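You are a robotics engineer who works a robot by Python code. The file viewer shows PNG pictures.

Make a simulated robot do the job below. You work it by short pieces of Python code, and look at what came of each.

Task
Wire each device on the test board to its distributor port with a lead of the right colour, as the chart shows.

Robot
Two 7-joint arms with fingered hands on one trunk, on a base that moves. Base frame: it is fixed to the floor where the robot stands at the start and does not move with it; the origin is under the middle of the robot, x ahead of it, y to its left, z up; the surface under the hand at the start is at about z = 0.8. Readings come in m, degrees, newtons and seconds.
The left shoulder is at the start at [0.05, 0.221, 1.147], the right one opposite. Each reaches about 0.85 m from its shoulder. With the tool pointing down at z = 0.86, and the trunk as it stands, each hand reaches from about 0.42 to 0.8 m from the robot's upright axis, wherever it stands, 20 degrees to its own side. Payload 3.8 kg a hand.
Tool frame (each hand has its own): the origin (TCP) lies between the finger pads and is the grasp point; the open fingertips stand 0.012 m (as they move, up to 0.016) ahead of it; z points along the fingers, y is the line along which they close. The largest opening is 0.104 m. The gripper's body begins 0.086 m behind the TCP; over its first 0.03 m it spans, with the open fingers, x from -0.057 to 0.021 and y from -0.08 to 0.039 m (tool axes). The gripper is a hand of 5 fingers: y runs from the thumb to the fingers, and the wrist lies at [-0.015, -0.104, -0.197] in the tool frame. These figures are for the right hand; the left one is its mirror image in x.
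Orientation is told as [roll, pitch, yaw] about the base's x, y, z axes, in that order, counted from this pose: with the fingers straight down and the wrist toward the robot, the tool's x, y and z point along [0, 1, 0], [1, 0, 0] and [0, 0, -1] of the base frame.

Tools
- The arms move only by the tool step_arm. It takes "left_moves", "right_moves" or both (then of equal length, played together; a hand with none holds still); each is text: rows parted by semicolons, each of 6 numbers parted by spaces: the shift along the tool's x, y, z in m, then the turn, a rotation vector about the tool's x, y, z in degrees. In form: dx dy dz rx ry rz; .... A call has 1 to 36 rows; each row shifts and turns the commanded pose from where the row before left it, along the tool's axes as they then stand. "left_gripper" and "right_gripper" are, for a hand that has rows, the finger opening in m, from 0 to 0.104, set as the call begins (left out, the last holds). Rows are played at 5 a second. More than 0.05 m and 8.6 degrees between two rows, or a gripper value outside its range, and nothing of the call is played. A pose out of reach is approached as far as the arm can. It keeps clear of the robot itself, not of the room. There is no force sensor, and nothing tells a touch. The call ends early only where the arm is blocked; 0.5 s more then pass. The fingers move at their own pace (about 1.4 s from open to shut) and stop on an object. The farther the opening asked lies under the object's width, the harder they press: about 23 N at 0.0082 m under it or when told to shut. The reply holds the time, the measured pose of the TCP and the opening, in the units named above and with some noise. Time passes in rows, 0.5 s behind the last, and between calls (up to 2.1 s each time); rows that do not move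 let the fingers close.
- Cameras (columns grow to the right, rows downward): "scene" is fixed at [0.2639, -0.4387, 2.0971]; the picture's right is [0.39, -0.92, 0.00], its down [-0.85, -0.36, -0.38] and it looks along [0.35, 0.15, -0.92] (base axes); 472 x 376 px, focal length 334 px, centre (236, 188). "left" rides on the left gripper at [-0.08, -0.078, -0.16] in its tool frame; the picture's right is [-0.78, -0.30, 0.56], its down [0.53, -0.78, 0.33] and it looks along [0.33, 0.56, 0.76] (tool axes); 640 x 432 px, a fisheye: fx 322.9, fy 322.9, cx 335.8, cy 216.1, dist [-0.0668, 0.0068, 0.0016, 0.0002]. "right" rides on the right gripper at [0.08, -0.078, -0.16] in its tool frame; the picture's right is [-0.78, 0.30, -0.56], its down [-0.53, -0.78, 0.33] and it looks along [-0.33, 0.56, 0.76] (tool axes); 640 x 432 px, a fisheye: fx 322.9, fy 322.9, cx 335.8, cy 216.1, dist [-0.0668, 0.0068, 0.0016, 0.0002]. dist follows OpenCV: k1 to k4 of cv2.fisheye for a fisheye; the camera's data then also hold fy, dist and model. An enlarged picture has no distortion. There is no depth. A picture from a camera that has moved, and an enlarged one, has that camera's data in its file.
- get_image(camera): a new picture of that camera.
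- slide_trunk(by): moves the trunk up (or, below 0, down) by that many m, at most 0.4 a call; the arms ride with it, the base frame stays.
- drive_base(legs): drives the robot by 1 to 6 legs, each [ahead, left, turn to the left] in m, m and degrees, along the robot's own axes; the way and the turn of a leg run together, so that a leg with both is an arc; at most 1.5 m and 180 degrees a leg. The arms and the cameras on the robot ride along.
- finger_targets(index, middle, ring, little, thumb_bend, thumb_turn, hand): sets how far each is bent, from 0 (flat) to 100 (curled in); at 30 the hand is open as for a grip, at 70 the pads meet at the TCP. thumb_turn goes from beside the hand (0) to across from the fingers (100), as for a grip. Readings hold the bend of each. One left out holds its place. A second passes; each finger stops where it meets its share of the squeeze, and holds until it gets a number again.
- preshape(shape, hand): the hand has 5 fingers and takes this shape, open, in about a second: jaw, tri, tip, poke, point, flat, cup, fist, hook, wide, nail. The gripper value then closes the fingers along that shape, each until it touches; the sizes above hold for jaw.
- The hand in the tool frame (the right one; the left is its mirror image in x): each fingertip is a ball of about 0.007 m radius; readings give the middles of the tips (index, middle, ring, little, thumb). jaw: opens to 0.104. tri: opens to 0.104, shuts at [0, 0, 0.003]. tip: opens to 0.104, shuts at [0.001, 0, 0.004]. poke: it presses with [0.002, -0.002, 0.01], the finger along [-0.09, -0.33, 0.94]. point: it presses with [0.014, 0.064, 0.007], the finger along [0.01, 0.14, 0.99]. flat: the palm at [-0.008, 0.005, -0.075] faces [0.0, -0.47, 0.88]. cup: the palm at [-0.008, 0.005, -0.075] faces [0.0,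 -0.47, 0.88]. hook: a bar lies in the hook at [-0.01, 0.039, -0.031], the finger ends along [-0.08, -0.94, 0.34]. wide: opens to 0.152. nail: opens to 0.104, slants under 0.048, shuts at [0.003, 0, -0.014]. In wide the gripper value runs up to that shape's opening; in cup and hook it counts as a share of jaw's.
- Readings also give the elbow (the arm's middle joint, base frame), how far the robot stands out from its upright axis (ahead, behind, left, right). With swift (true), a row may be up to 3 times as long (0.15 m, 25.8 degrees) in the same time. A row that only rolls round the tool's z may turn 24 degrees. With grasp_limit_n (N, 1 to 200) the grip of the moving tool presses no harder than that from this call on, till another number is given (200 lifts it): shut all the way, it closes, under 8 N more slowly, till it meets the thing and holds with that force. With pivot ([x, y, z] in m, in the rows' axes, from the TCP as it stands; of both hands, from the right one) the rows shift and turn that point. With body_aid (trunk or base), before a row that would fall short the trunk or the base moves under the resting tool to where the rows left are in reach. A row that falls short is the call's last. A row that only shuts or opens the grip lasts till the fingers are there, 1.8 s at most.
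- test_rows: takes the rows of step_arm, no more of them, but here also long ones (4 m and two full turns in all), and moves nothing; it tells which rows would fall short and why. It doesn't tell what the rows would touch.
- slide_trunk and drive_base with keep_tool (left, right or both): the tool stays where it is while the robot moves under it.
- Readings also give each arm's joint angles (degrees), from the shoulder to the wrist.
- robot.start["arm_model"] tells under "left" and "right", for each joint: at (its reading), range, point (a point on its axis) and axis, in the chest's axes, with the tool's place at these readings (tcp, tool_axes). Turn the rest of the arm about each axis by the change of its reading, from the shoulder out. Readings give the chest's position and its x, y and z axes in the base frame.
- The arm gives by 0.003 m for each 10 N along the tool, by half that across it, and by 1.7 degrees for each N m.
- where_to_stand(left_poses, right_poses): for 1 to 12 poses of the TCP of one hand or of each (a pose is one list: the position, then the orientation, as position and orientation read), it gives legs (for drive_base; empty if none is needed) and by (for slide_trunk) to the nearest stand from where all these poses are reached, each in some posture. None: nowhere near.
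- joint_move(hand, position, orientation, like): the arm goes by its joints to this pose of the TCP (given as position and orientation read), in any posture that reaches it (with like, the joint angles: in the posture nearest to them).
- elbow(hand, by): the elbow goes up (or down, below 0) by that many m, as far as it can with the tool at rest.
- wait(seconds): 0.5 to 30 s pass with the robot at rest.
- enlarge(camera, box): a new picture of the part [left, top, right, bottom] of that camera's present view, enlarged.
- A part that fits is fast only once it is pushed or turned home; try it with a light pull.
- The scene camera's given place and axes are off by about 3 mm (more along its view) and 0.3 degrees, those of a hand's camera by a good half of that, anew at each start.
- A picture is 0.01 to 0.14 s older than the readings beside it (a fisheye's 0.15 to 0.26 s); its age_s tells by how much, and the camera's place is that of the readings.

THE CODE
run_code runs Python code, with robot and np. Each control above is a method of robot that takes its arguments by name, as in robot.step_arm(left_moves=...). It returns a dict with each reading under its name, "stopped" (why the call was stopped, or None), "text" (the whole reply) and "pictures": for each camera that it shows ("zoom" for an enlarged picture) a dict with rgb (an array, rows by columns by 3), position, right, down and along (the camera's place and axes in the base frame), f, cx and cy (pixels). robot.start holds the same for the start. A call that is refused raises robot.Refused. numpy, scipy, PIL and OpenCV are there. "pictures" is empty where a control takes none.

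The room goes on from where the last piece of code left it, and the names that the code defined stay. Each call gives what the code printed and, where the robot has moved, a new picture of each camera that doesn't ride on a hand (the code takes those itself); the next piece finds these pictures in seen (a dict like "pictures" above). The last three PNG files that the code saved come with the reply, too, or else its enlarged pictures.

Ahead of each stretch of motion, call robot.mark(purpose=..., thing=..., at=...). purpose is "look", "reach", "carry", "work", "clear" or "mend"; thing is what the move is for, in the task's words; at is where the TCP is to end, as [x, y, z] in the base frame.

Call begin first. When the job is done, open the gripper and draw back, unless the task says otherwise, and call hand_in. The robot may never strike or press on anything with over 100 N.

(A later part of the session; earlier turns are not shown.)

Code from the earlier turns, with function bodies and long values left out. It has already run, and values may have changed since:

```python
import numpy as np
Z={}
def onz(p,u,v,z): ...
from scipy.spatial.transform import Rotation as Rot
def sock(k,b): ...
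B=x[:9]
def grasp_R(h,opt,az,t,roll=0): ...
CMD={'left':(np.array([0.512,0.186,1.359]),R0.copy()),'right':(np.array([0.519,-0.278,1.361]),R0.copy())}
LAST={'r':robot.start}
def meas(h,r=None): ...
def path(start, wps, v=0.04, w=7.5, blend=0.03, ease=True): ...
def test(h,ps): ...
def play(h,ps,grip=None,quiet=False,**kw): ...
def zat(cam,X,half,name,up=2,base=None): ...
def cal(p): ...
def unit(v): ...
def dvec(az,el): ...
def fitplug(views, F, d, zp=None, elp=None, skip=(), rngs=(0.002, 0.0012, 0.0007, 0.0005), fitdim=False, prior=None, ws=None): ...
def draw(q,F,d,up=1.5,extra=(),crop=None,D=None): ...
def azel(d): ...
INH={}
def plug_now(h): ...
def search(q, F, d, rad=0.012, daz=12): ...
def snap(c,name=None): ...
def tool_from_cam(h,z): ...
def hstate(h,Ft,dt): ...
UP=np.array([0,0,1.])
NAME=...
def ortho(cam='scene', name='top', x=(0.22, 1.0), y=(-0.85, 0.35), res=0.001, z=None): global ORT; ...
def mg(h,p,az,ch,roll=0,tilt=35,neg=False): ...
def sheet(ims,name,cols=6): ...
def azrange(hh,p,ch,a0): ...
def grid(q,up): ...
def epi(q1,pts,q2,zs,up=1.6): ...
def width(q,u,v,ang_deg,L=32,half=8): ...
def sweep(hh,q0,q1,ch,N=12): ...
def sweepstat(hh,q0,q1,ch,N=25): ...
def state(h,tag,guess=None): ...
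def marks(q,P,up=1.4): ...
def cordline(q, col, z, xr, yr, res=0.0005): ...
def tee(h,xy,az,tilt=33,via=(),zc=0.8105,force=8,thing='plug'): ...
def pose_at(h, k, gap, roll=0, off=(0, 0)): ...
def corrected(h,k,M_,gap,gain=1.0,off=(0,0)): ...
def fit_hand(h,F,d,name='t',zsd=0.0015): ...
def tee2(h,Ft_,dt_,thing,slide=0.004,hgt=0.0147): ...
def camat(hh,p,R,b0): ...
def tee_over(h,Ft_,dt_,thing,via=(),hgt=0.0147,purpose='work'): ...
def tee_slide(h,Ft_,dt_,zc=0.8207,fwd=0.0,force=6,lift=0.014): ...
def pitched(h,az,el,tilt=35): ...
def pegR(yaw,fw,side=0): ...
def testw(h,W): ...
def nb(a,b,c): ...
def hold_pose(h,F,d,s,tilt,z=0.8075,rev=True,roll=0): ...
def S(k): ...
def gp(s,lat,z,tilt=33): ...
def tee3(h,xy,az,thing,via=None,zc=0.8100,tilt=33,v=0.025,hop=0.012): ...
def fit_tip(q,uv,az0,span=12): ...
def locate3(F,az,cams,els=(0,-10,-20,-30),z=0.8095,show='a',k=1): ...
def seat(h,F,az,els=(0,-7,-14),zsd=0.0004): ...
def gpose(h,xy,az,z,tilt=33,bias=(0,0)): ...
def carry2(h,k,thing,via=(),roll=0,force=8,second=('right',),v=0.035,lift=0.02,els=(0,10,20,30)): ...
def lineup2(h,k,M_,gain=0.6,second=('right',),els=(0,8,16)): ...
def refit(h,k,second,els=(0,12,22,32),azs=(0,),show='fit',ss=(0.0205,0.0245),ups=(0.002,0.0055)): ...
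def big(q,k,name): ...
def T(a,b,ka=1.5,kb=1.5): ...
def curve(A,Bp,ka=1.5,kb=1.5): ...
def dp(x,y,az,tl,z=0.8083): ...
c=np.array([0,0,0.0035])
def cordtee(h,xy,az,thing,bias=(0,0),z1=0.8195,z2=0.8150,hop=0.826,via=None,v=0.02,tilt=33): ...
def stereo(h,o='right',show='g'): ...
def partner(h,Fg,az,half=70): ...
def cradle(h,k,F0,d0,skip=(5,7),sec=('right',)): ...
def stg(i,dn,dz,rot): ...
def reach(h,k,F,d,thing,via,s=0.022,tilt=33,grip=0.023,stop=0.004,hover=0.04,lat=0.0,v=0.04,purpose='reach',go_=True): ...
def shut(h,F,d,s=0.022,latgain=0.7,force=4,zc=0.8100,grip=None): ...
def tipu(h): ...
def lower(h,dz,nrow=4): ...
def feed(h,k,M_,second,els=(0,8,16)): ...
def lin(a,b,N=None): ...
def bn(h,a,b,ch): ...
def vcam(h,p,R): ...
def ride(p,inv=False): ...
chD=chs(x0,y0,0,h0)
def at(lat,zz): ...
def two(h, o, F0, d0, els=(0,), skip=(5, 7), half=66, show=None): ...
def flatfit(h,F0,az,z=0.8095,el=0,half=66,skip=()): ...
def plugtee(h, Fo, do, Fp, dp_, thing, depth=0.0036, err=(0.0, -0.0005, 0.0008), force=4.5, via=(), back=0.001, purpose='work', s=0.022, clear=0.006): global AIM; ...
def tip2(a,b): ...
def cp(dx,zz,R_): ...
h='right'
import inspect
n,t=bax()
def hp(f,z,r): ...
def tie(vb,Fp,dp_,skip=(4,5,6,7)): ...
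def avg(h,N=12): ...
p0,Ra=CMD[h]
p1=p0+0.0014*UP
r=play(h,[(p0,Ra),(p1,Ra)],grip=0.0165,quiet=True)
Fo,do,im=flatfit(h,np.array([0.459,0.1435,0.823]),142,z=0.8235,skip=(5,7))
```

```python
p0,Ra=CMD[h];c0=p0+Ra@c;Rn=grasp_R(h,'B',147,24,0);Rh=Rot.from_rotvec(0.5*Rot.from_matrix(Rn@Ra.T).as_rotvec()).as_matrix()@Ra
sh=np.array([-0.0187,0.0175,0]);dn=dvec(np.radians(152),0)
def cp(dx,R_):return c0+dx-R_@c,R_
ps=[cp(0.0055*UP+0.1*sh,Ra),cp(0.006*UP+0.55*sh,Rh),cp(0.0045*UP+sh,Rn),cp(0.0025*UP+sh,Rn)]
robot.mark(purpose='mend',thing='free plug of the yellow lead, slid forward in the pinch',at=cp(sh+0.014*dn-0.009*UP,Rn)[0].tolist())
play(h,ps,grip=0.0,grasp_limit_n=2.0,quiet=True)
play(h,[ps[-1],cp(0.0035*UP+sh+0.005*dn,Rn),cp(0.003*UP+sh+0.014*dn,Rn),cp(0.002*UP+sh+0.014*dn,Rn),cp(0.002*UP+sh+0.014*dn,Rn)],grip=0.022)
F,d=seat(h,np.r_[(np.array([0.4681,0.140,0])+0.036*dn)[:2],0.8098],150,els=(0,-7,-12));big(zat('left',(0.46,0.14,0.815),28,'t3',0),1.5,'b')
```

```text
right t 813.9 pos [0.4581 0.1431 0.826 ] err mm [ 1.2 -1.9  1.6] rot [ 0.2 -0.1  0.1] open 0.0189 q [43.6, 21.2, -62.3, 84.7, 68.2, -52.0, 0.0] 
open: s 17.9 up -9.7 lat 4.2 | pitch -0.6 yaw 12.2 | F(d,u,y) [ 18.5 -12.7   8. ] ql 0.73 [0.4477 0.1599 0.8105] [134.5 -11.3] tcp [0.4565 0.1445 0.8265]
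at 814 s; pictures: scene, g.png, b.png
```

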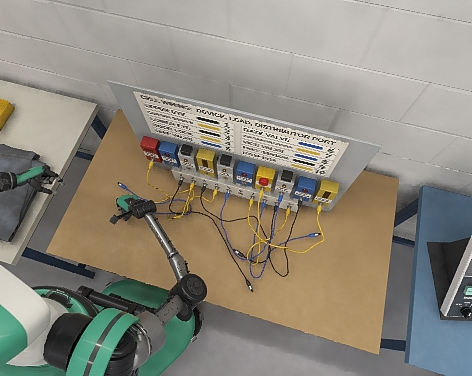

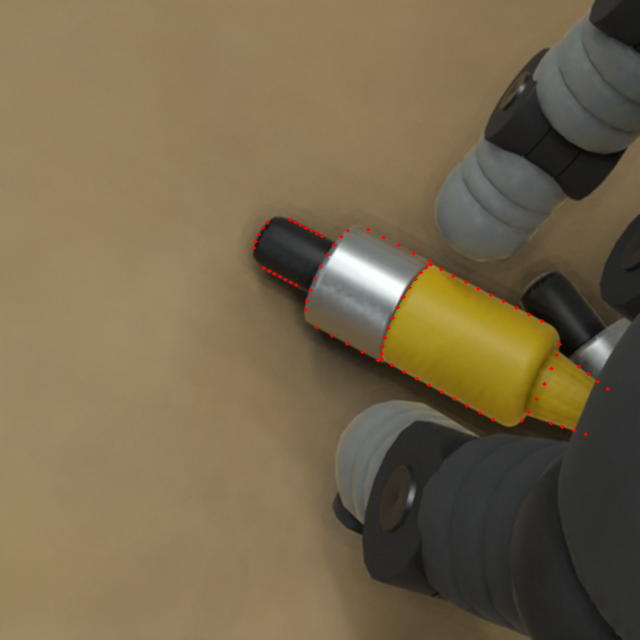

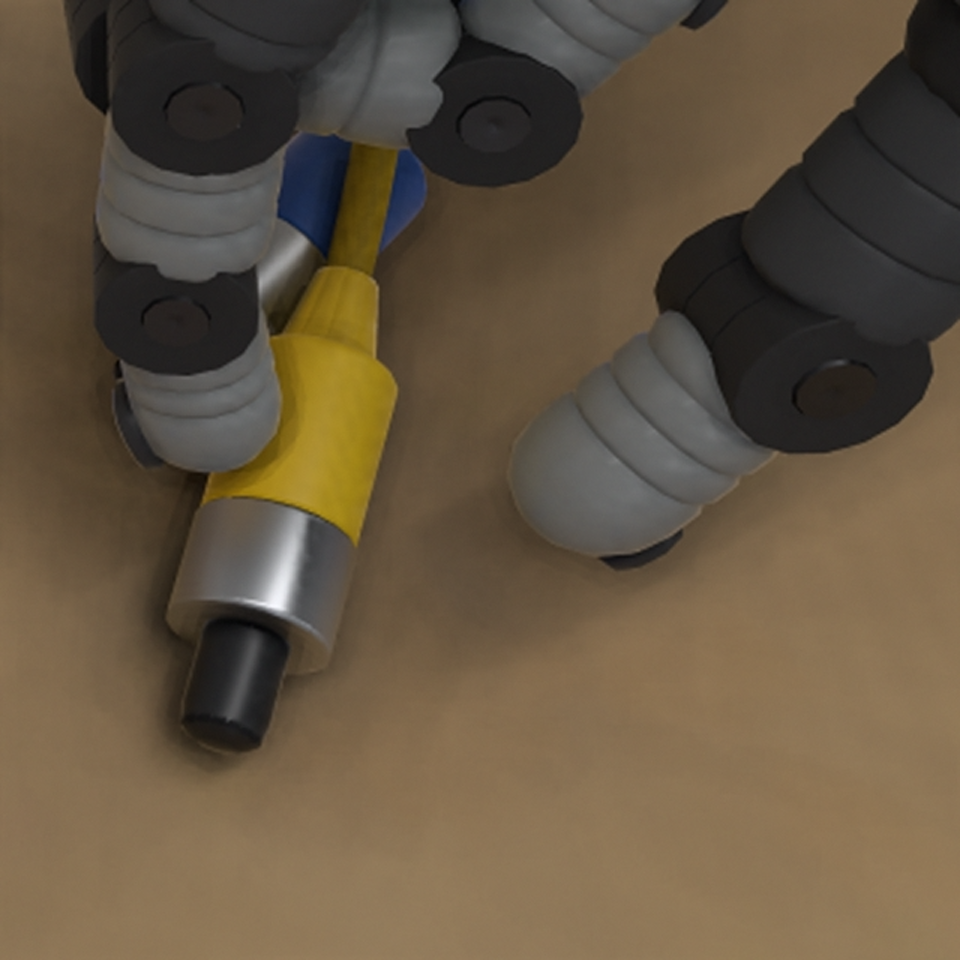

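```python
q=cal(Z['g0']);A=onz(q,537,283,0.8100);A2=onz(q,588,345,0.8100);dq=unit(A-A2);print('pin end',A,azel(dq))
dh=unit(np.r_[d[:2],0]);rt=np.array([dh[1],-dh[0],0])
for s_ in(15,17,19,21):
    G=F-s_*1e-3*d;I=G+0.0148*rt;e=(I-A)[:2];al=e@dq[:2];la=abs(np.cross(dq[:2],e));print(s_,G,'along %.1f lat %.1f'%(al*1e3,la*1e3),'dist %.1f'%(np.hypot(max(al,0),max(la-0.0037,0))*1e3))
print(np.array(LAST['r']['right_fingertips']),meas(h)[0],tool_from_cam(h,Z['g0'])[0],CMD[h][0])
```

```text
pin end [0.4755 0.1534 0.81  ] [113.8   0. ]
15 [0.458  0.1494 0.8134] along 8.6 lat 3.8 dist 8.6
17 [0.4593 0.148  0.8138] along 6.8 lat 3.1 dist 6.8
19 [0.4607 0.1466 0.8142] along 5.0 lat 2.4 dist 5.0
21 [0.4621 0.1452 0.8146] along 3.1 lat 1.7 dist 3.1
[[-0.0003  0.0183  0.0038]
 [-0.0078 -0.0039 -0.0465]
 [-0.0255 -0.0074 -0.056 ]
 [-0.036  -0.0073 -0.0616]
 [-0.0001 -0.0193  0.0019]] [0.4581 0.1431 0.826 ] [0.4565 0.1445 0.8265] [0.4569 0.145  0.8244]
at 814 s; pictures: none, as the robot has not moved
```

```python
p0,Ra=CMD[h];pc,Rc=tool_from_cam(h,Z['g0']);pa=0.5*(pc+meas(h)[0]+np.array([-0.002,0.0025,0]));e=pa-p0
Rn=grasp_R(h,'B',134,24,0);G=F-0.0172*d-0.0012*rt;p1=G-Rn@np.array([0,-0.0005,0.0035])-e;Rh=Rot.from_rotvec(0.55*Rot.from_matrix(Rn@Ra.T).as_rotvec()).as_matrix()@Ra;print(e,p1-p0)
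ps=[(np.r_[0.5*(p0+p1)[:2],0.8235],Rh),(np.r_[p1[:2],0.821],Rn),(np.r_[p1[:2],0.8155],Rn),(np.r_[p1[:2],0.8108],Rn)]
play(h,ps,quiet=True);play(h,[ps[-1]]*3,grip=0.0,grasp_limit_n=2.5,quiet=True)
p,R=meas(h);INH[h]=(R.T@(p+R@c+0.0172*d+0.004*UP-p),R.T@d);im=state(h,'closed');print('tips u %.1f'%(tipu(h)*1e3));sheet([im],'g');big(zat('left',(0.46,0.145,0.815),24,'t3',0),1.5,'b')
```

```text
[-0.0006  0.      0.0018] [ 0.0037  0.0013 -0.0092]
closed s 14.3 up 5.1 lat -2.1 | pitch -2.0 yaw -1.3 | F(d,u,y) [16.4  1.7 -2.4] ql 0.52 z 0.8131 cmd 0.8108 [0.0013 0.0113 0.0053] [ 0.0007 -0.014   0.0032]
tips u -0.0
at 816 s; pictures: scene, g.png, b.png
```

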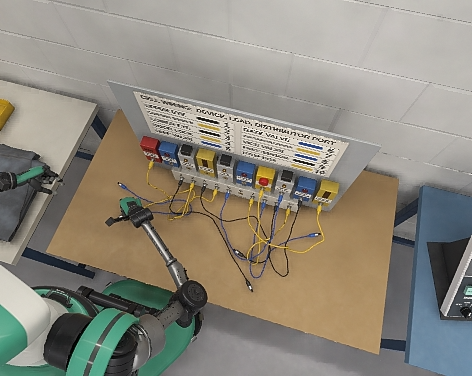

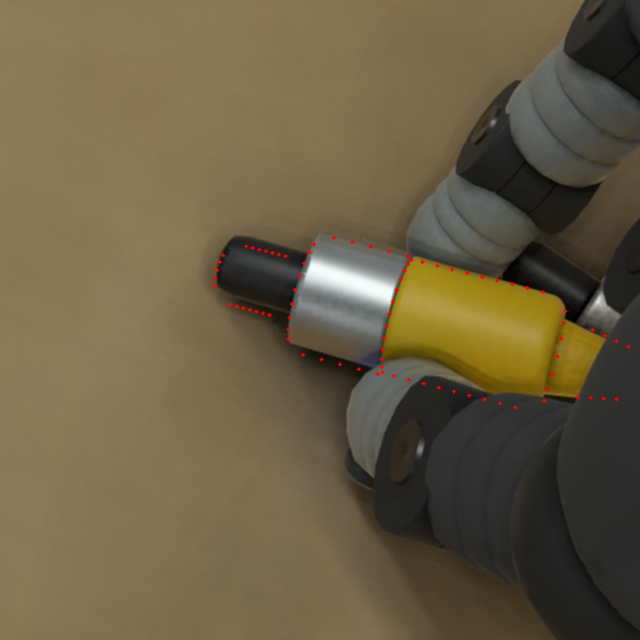

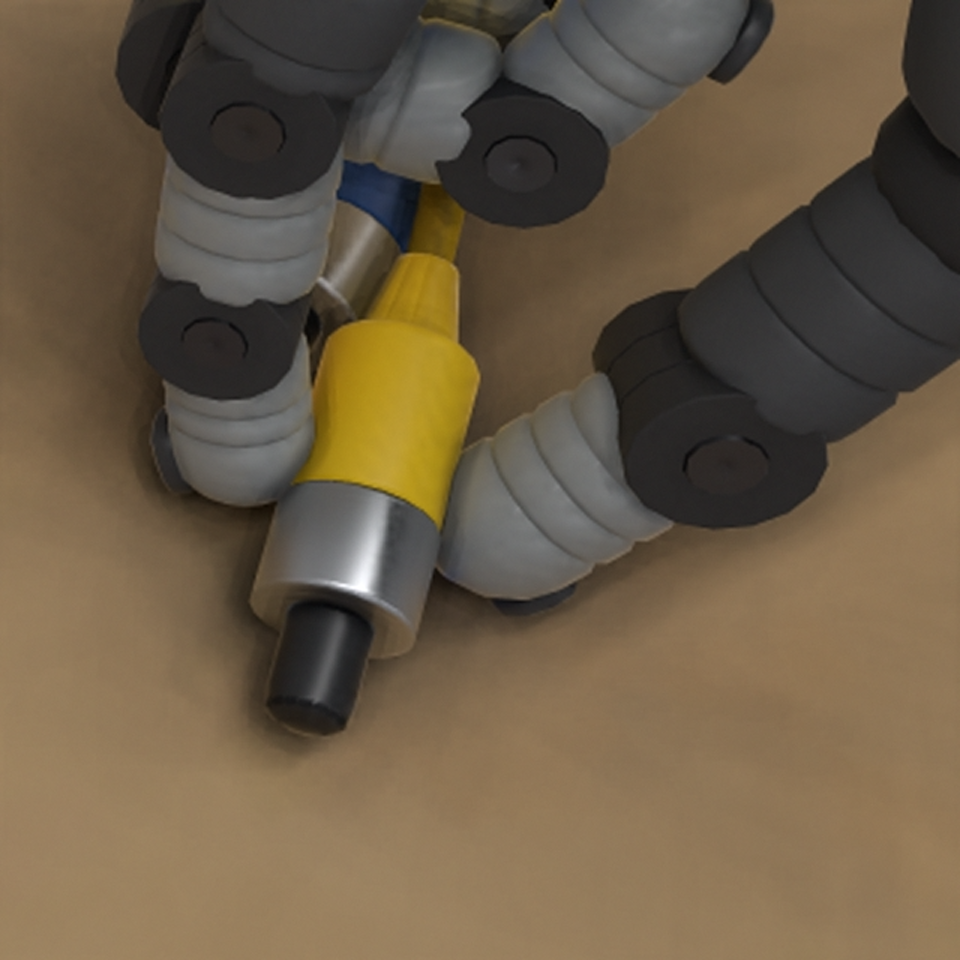

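```python
q=cal(Z['h0']);pc,Rc=tool_from_cam(h,Z['h0']);ims=[]
for zp in((0.8100,0.0003),(0.8100,0.003)):
    best=None
    for el in(-4,-8,-12):
        F1,d1=search(q,F,dvec(np.radians(135),np.radians(el)),0.004,8);o_=fitplug([q],F1,d1,zp=zp,skip=(5,7),rngs=(0.0015,0.001,0.0006))
        if best is None or o_[2]>best[2]:best=o_
    F1,d1,ql=best;print(F1,azel(d1),'ql %.2f'%ql,hstate(h,Rc.T@(F1-pc),Rc.T@d1),pc);ims.append(draw(q,F1,d1,1.2))
    if zp[1]<0.001:INH[h]=(Rc.T@(F1-pc),Rc.T@d1)
sheet(ims,'g',2)
```

```text
[0.4486 0.1574 0.8102] [133.9 -10.4] ql 0.49 s 15.0 up 3.2 lat -0.9 | pitch 0.6 yaw 0.0 | F(d,u,y) [17.   0.5 -0.9] [0.4609 0.1459 0.813 ]
[0.4483 0.1568 0.8118] [133.6 -11.5] ql 0.50 s 14.5 up 5.0 lat -1.6 | pitch -0.5 yaw 0.3 | F(d,u,y) [16.5  2.  -1.6] [0.4609 0.1459 0.813 ]
at 816 s; pictures: g.png
```

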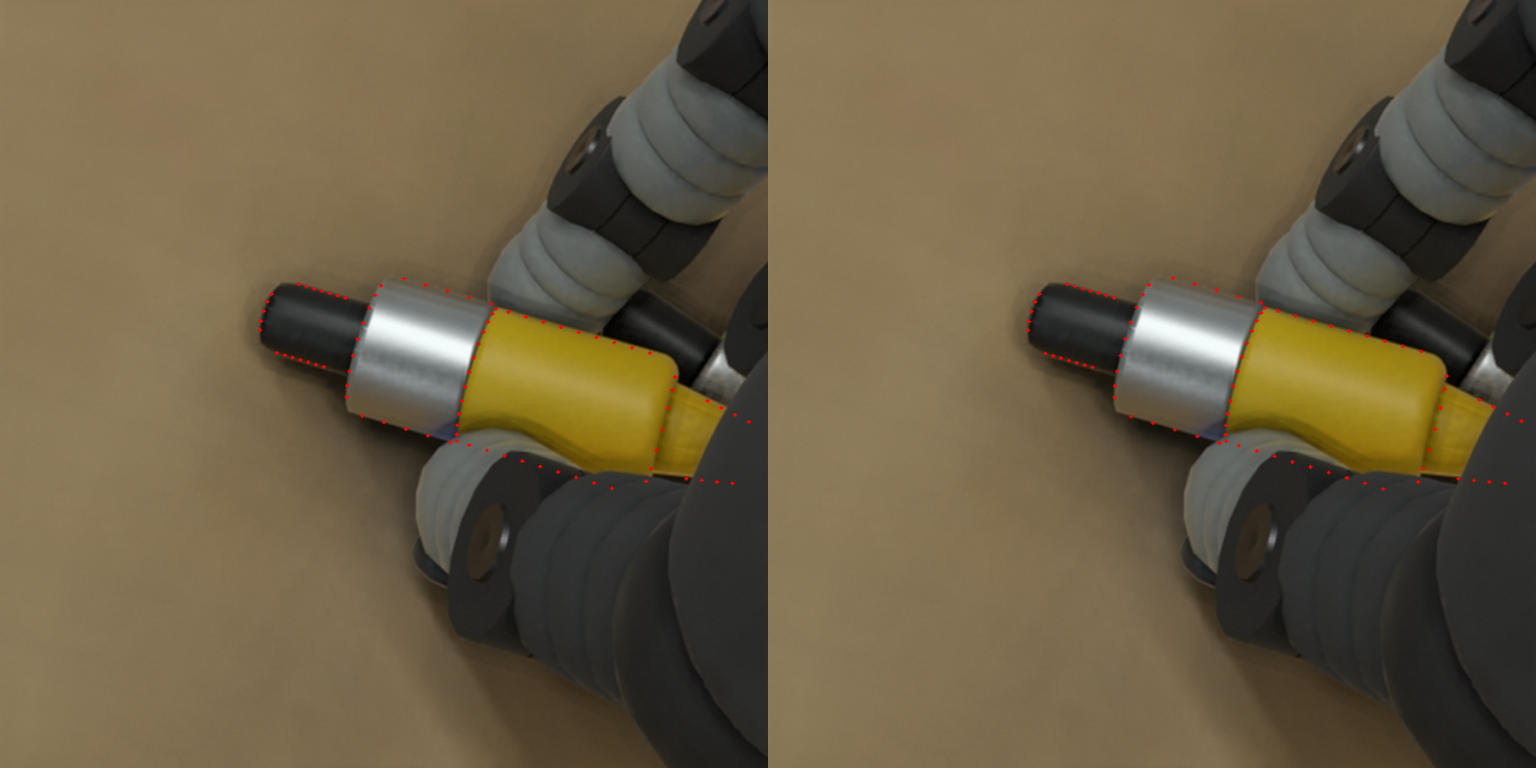

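```python
k='SENDER';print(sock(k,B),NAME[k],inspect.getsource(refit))
via=[(np.array([0.458,0.10,0.885]),grasp_R(h,'B',118,28,0)),(np.array([0.468,0.0,0.945]),grasp_R(h,'B',82,32,0)),(np.array([0.53,-0.105,0.98]),grasp_R(h,'B',42,34,0)),(np.array([0.60,-0.14,0.98]),grasp_R(h,'B',12,35,0))]
M_=carry2(h,k,'yellow lead',via=via,roll=0,force=6.5,lift=0.025,second=('left',))
```

```text
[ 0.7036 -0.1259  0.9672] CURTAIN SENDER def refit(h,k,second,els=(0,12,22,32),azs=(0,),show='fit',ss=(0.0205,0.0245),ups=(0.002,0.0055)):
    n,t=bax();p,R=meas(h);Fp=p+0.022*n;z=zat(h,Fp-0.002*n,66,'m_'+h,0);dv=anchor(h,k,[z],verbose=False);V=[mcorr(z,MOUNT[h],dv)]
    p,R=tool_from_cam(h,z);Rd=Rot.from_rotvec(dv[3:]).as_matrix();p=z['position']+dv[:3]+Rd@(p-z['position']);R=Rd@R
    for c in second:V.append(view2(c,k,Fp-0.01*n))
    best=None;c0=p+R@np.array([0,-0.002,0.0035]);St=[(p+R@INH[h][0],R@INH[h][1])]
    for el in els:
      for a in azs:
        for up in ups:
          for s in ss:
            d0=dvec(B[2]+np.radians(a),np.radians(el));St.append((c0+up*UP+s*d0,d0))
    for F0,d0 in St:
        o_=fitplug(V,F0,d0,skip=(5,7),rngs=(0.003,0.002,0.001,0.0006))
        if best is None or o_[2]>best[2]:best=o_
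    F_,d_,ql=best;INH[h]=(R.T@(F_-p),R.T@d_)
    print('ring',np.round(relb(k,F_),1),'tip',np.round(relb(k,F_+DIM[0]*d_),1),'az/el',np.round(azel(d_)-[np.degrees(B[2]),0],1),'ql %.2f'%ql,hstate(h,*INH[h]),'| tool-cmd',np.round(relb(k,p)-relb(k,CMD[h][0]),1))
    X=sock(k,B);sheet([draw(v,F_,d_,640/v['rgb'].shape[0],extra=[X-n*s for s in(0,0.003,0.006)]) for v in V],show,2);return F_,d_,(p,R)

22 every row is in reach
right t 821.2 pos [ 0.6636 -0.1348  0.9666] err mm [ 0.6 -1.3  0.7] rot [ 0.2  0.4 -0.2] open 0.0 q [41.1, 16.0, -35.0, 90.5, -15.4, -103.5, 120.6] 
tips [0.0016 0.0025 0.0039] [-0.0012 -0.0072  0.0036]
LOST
at 821 s; pictures: scene
```

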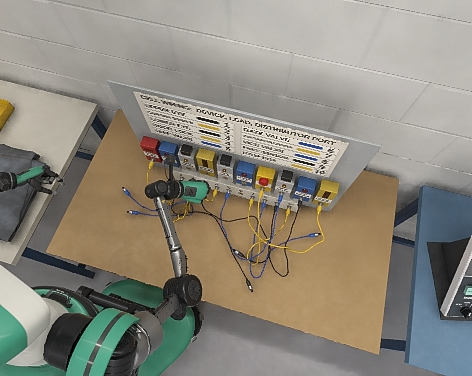

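```python
big(zat('left',(0.58,-0.06,0.87),130,'t3',0),1.6,'b');ortho('scene','top',x=(0.3,0.8),y=(-0.35,0.3),res=0.0006);q=snap('right')[0];big(q,2,'a')
```

```text
at 825 s; pictures: b.png, top.png, a.png
```

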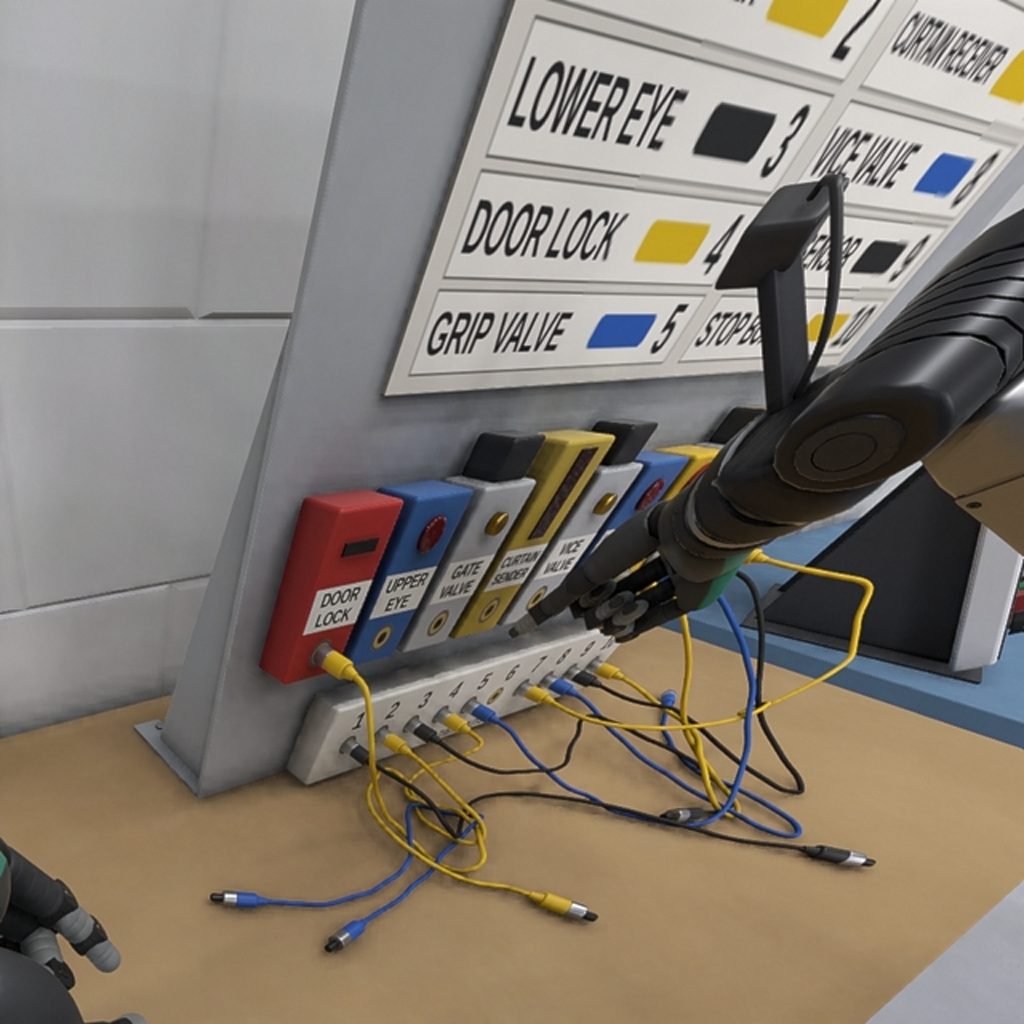

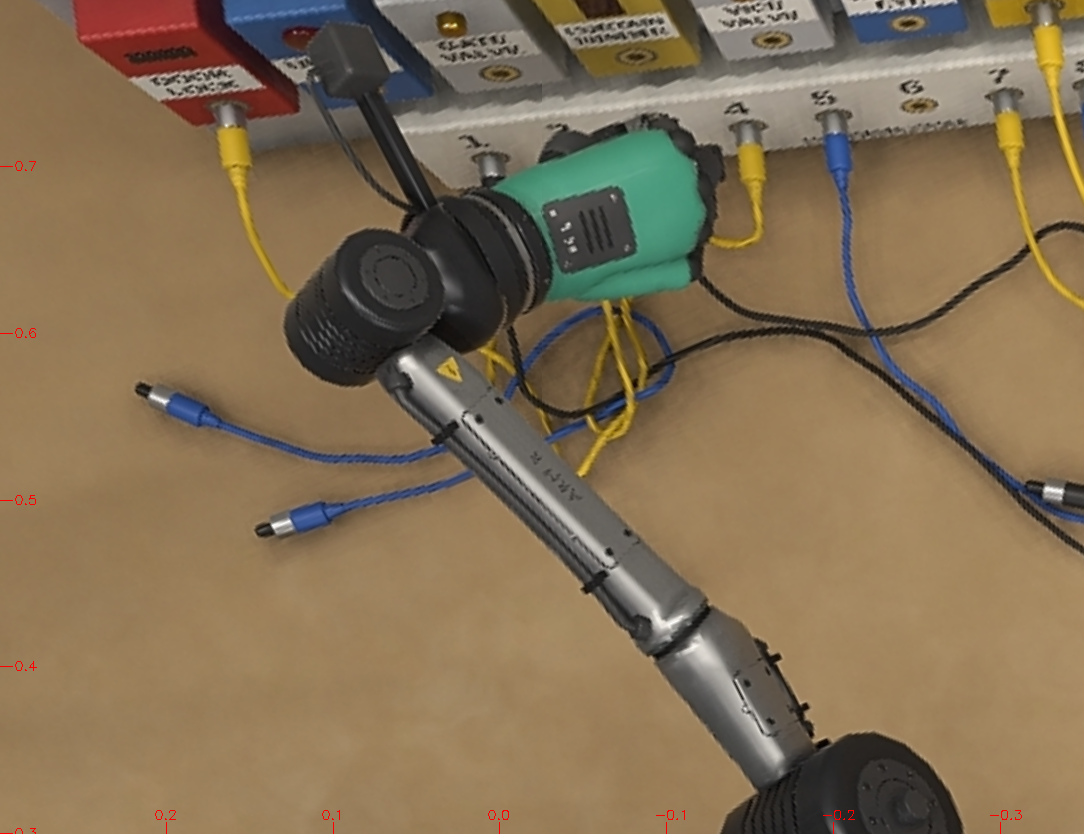

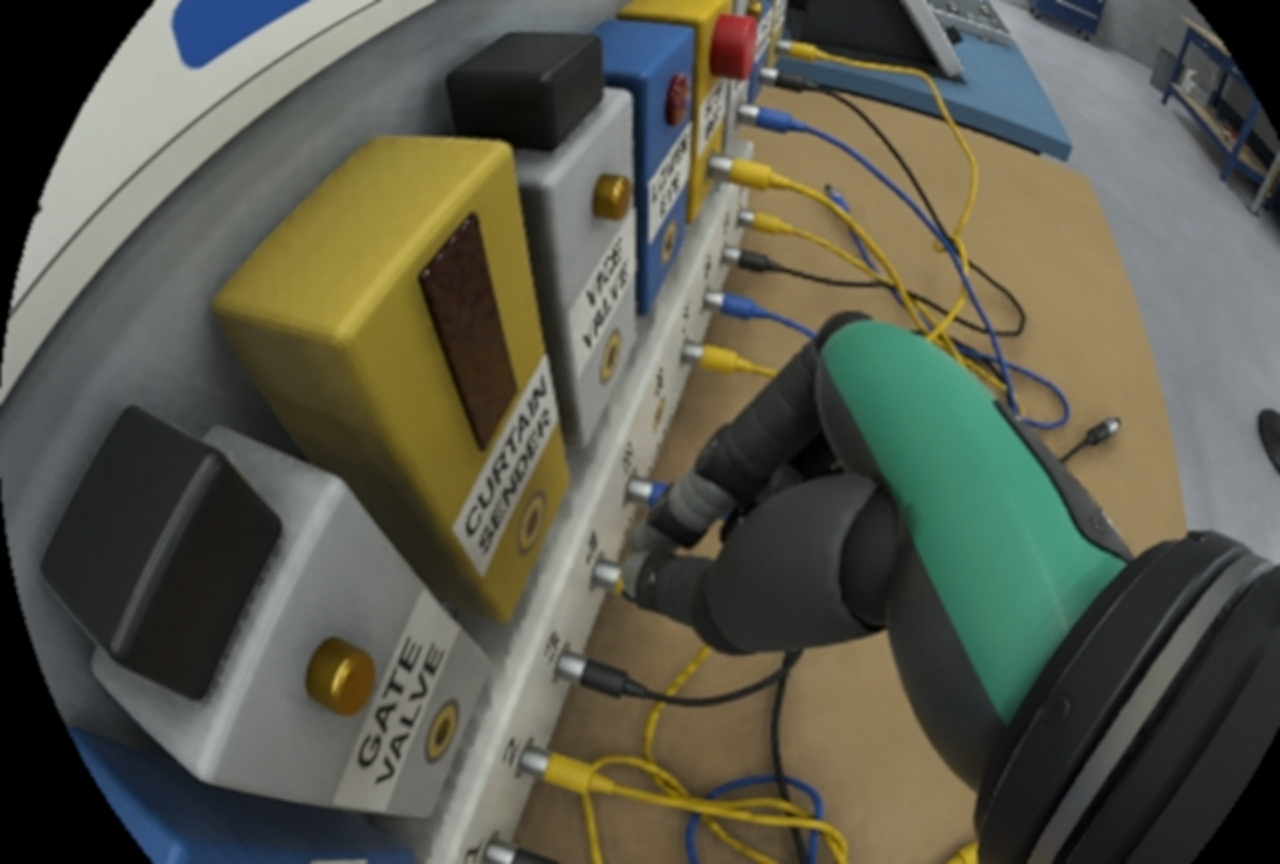

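```python
big(zat('left',(0.57,-0.03,0.82),62,'t3',0),2.0,'b');big(zat('right',(0.60,-0.03,0.81),100,'t4',0),2,'a');big(zat('scene',(0.58,-0.04,0.81),30,'t5',0),2.2,'g')
```

```text
at 828 s; pictures: b.png, a.png, g.png
```

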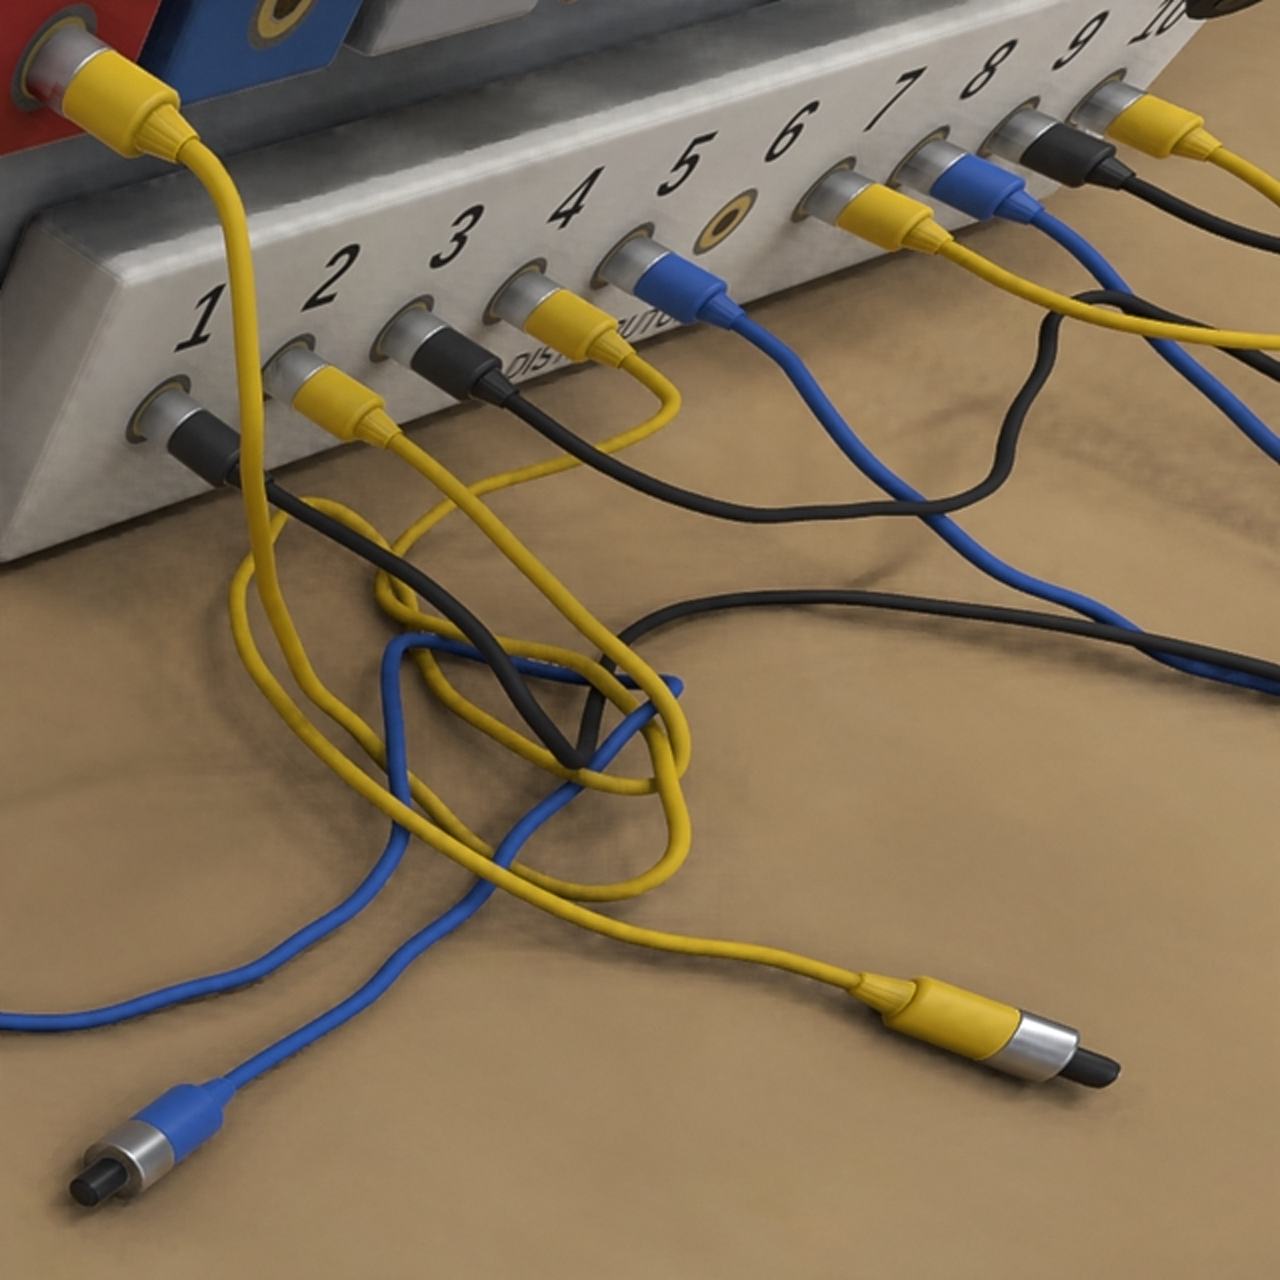

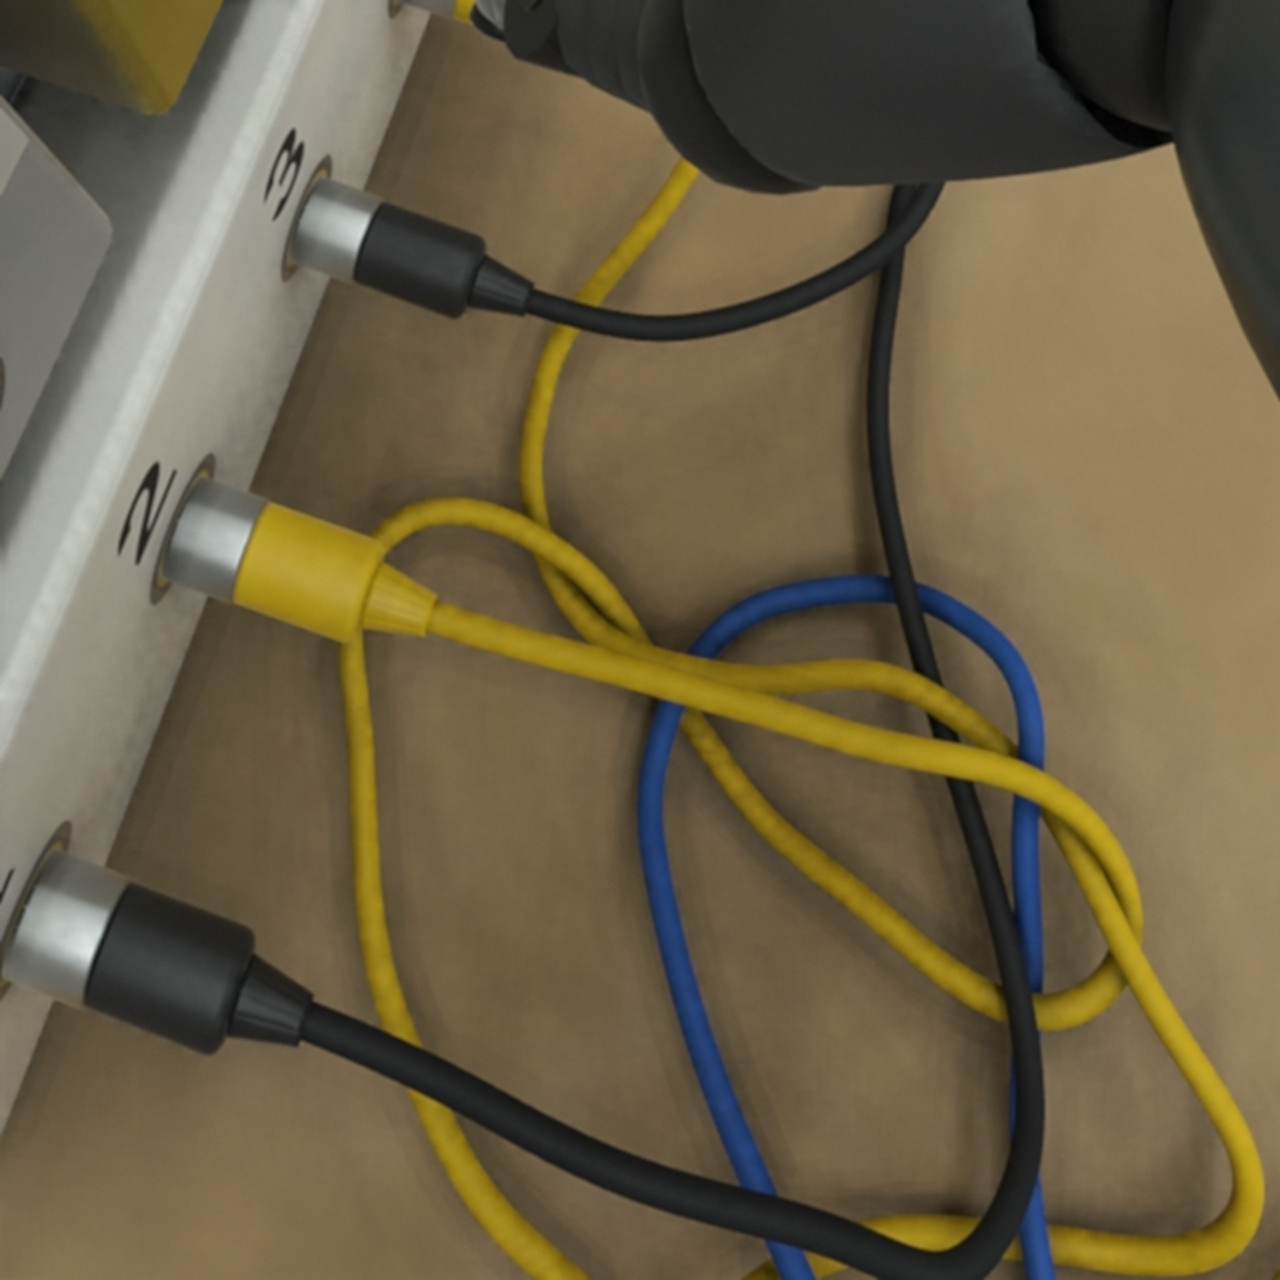

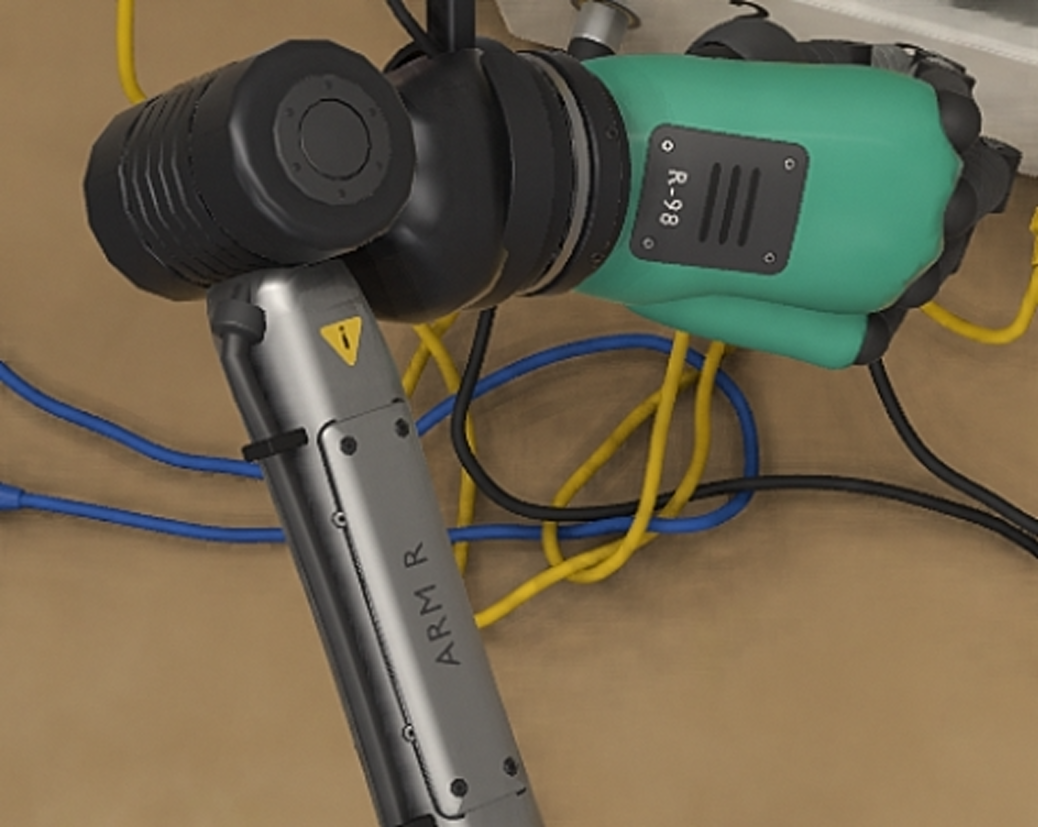

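```python
ql_=cal(Z['t3']);A=onz(ql_,1068/2,1058/2,0.8095);A2=onz(ql_,905/2,997/2,0.8095);print(A,azel(unit(A-A2)))
F,d=locate3(A,azel(unit(A-A2))[0],('left',),els=(0,),show='a')
for hh,azs,ng in(('right',(200,215,228,240),False),('left',(-150,-132,-110,-90,-70),True)):
    for p_ in((0.44,-0.07),(0.36,-0.15),(0.45,-0.2),(0.53,-0.27)):
        print(hh,p_,[round(mg(hh,(*p_,0.81),a,chD,tilt=31)) for a in azs])
print('SENDER left',round(mg('left',sock('SENDER',B)-0.022*n,7,chD)),'right neg',[round(mg('right',(0.53,-0.27,0.81),a,chD,tilt=31)) for a in(-20,-40,-60)])
```

```text
[ 0.4369 -0.1032  0.8095] [-142.3    0. ]
F [ 0.4384 -0.0992  0.8104] [-142.3    0.5] ql 0.85 z at s22 0.8102
right (0.44, -0.07) [37, 30, 25, 21]
right (0.36, -0.15) [40, 35, 31, 27]
right (0.45, -0.2) [30, 25, 22, 20]
right (0.53, -0.27) [-1, -1, -1, -1]
left (0.44, -0.07) [39, 46, 47, 42, 41]
left (0.36, -0.15) [34, 39, 39, 35, 28]
left (0.45, -0.2) [12, 22, 25, 22, 15]
left (0.53, -0.27) [-1, -1, -1, -1, -1]
SENDER left -1 right neg [22, 21, 20]
at 828 s; pictures: a.png
```

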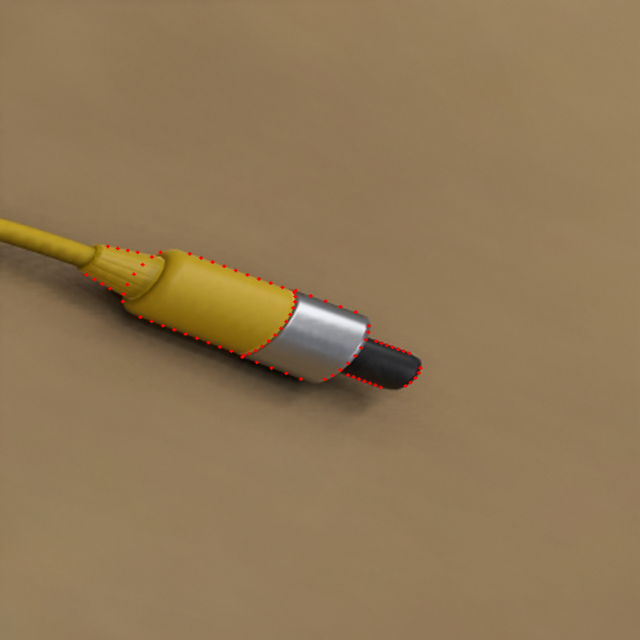

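```python
F=np.array([0.4375,-0.1025,0.8095]);d=dvec(np.radians(217.7),0)
via=[(np.array([0.59,-0.125,0.965]),grasp_R(h,'B',35,33,0)),(np.array([0.51,-0.10,0.93]),grasp_R(h,'B',110,32,0)),(np.array([0.465,-0.088,0.88]),grasp_R(h,'B',180,31,0))]
F,d=reach(h,None,F,d,'free plug of the yellow lead, fallen on the table',via,tilt=31,grip=0.025,stop=0.009,purpose='mend',hover=0.03)
```

```text
33 every row is in reach
right t 834.6 pos [ 0.4567 -0.0888  0.822 ] err mm [ 0.4 -0.9  1.5] rot [ 0.2  0.2 -0.1] open 0.0235 q [56.5, 19.1, -62.3, 49.7, 90.8, -108.3, -83.8] 
open: s 19.9 up -8.0 lat -3.0 | pitch 2.8 yaw 0.7 | F(d,u,y) [22.3 -9.9 -2.8] ql 0.79 [ 0.4373 -0.1059  0.8102] [-143.1   -1.1] tcp [ 0.4527 -0.0906  0.8216]
at 835 s; pictures: scene, g.png
```

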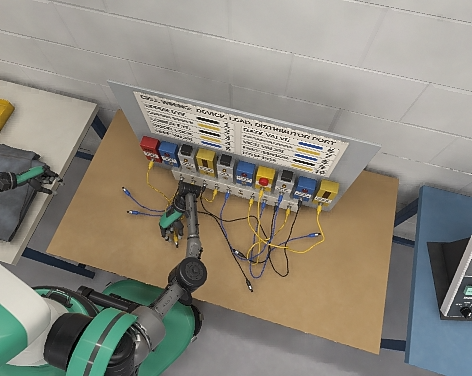

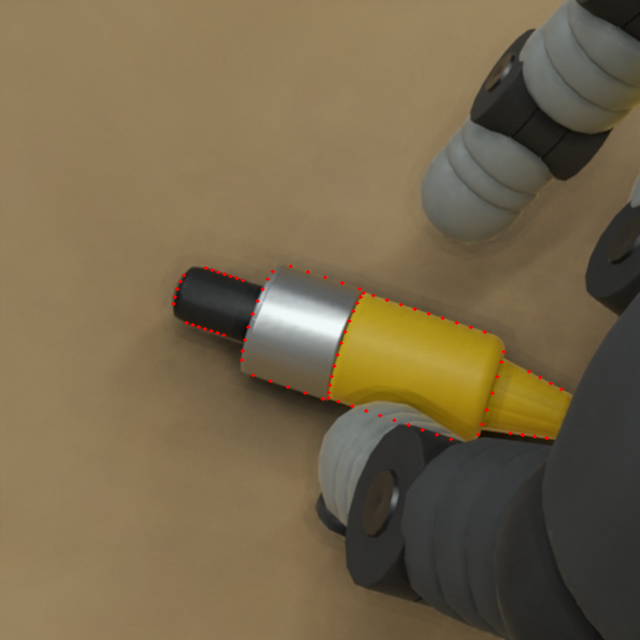

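```python
im0=shut(h,F,d,s=0.0235,zc=0.8104,force=3,latgain=0.9)
p0,Ra=CMD[h];c0=p0+Ra@c;zz=c0[2]+0.0003
ps=path(CMD[h],[dp(0.378,-0.157,214,31,zz)],v=0.02,w=6);tx=test(h,ps)['text'];print(len(ps),tx.split('\n')[0])
robot.mark(purpose='work',thing='yellow lead, slack drawn out of the knot',at=ps[-1][0].tolist())
play(h,ps+[ps[-1]]*2,grip=0.0,grasp_limit_n=4);im1=state(h,'pulled');sheet([im0,im1],'g',2);big(zat('left',(0.52,-0.05,0.82),95,'t3',0),1.6,'b')
```

```text
closed s 25.7 up 1.6 lat -1.9 | pitch 3.4 yaw 2.8 | F(d,u,y) [27.6  0.3 -0.6] ql 0.58 z 0.8112 cmd 0.8104 [0.0014 0.011  0.0061] [ 0.0021 -0.0136  0.0038]
7 every row is in reach
right t 838.4 pos [ 0.3779 -0.1576  0.8121] err mm [-1.6 -1.6  1.4] rot [0.  0.1 0.1] open 0.0092 q [43.4, 40.7, -59.5, 79.2, 95.6, -102.8, -75.8] 
pulled s 24.9 up 2.2 lat -1.3 | pitch 2.5 yaw 0.7 | F(d,u,y) [26.8  0.4 -1. ] ql 0.62 z 0.8121 cmd 0.8107 [0.0013 0.0116 0.0043] [ 0.0004 -0.0132  0.0024]
at 838 s; pictures: scene, g.png, b.png
```

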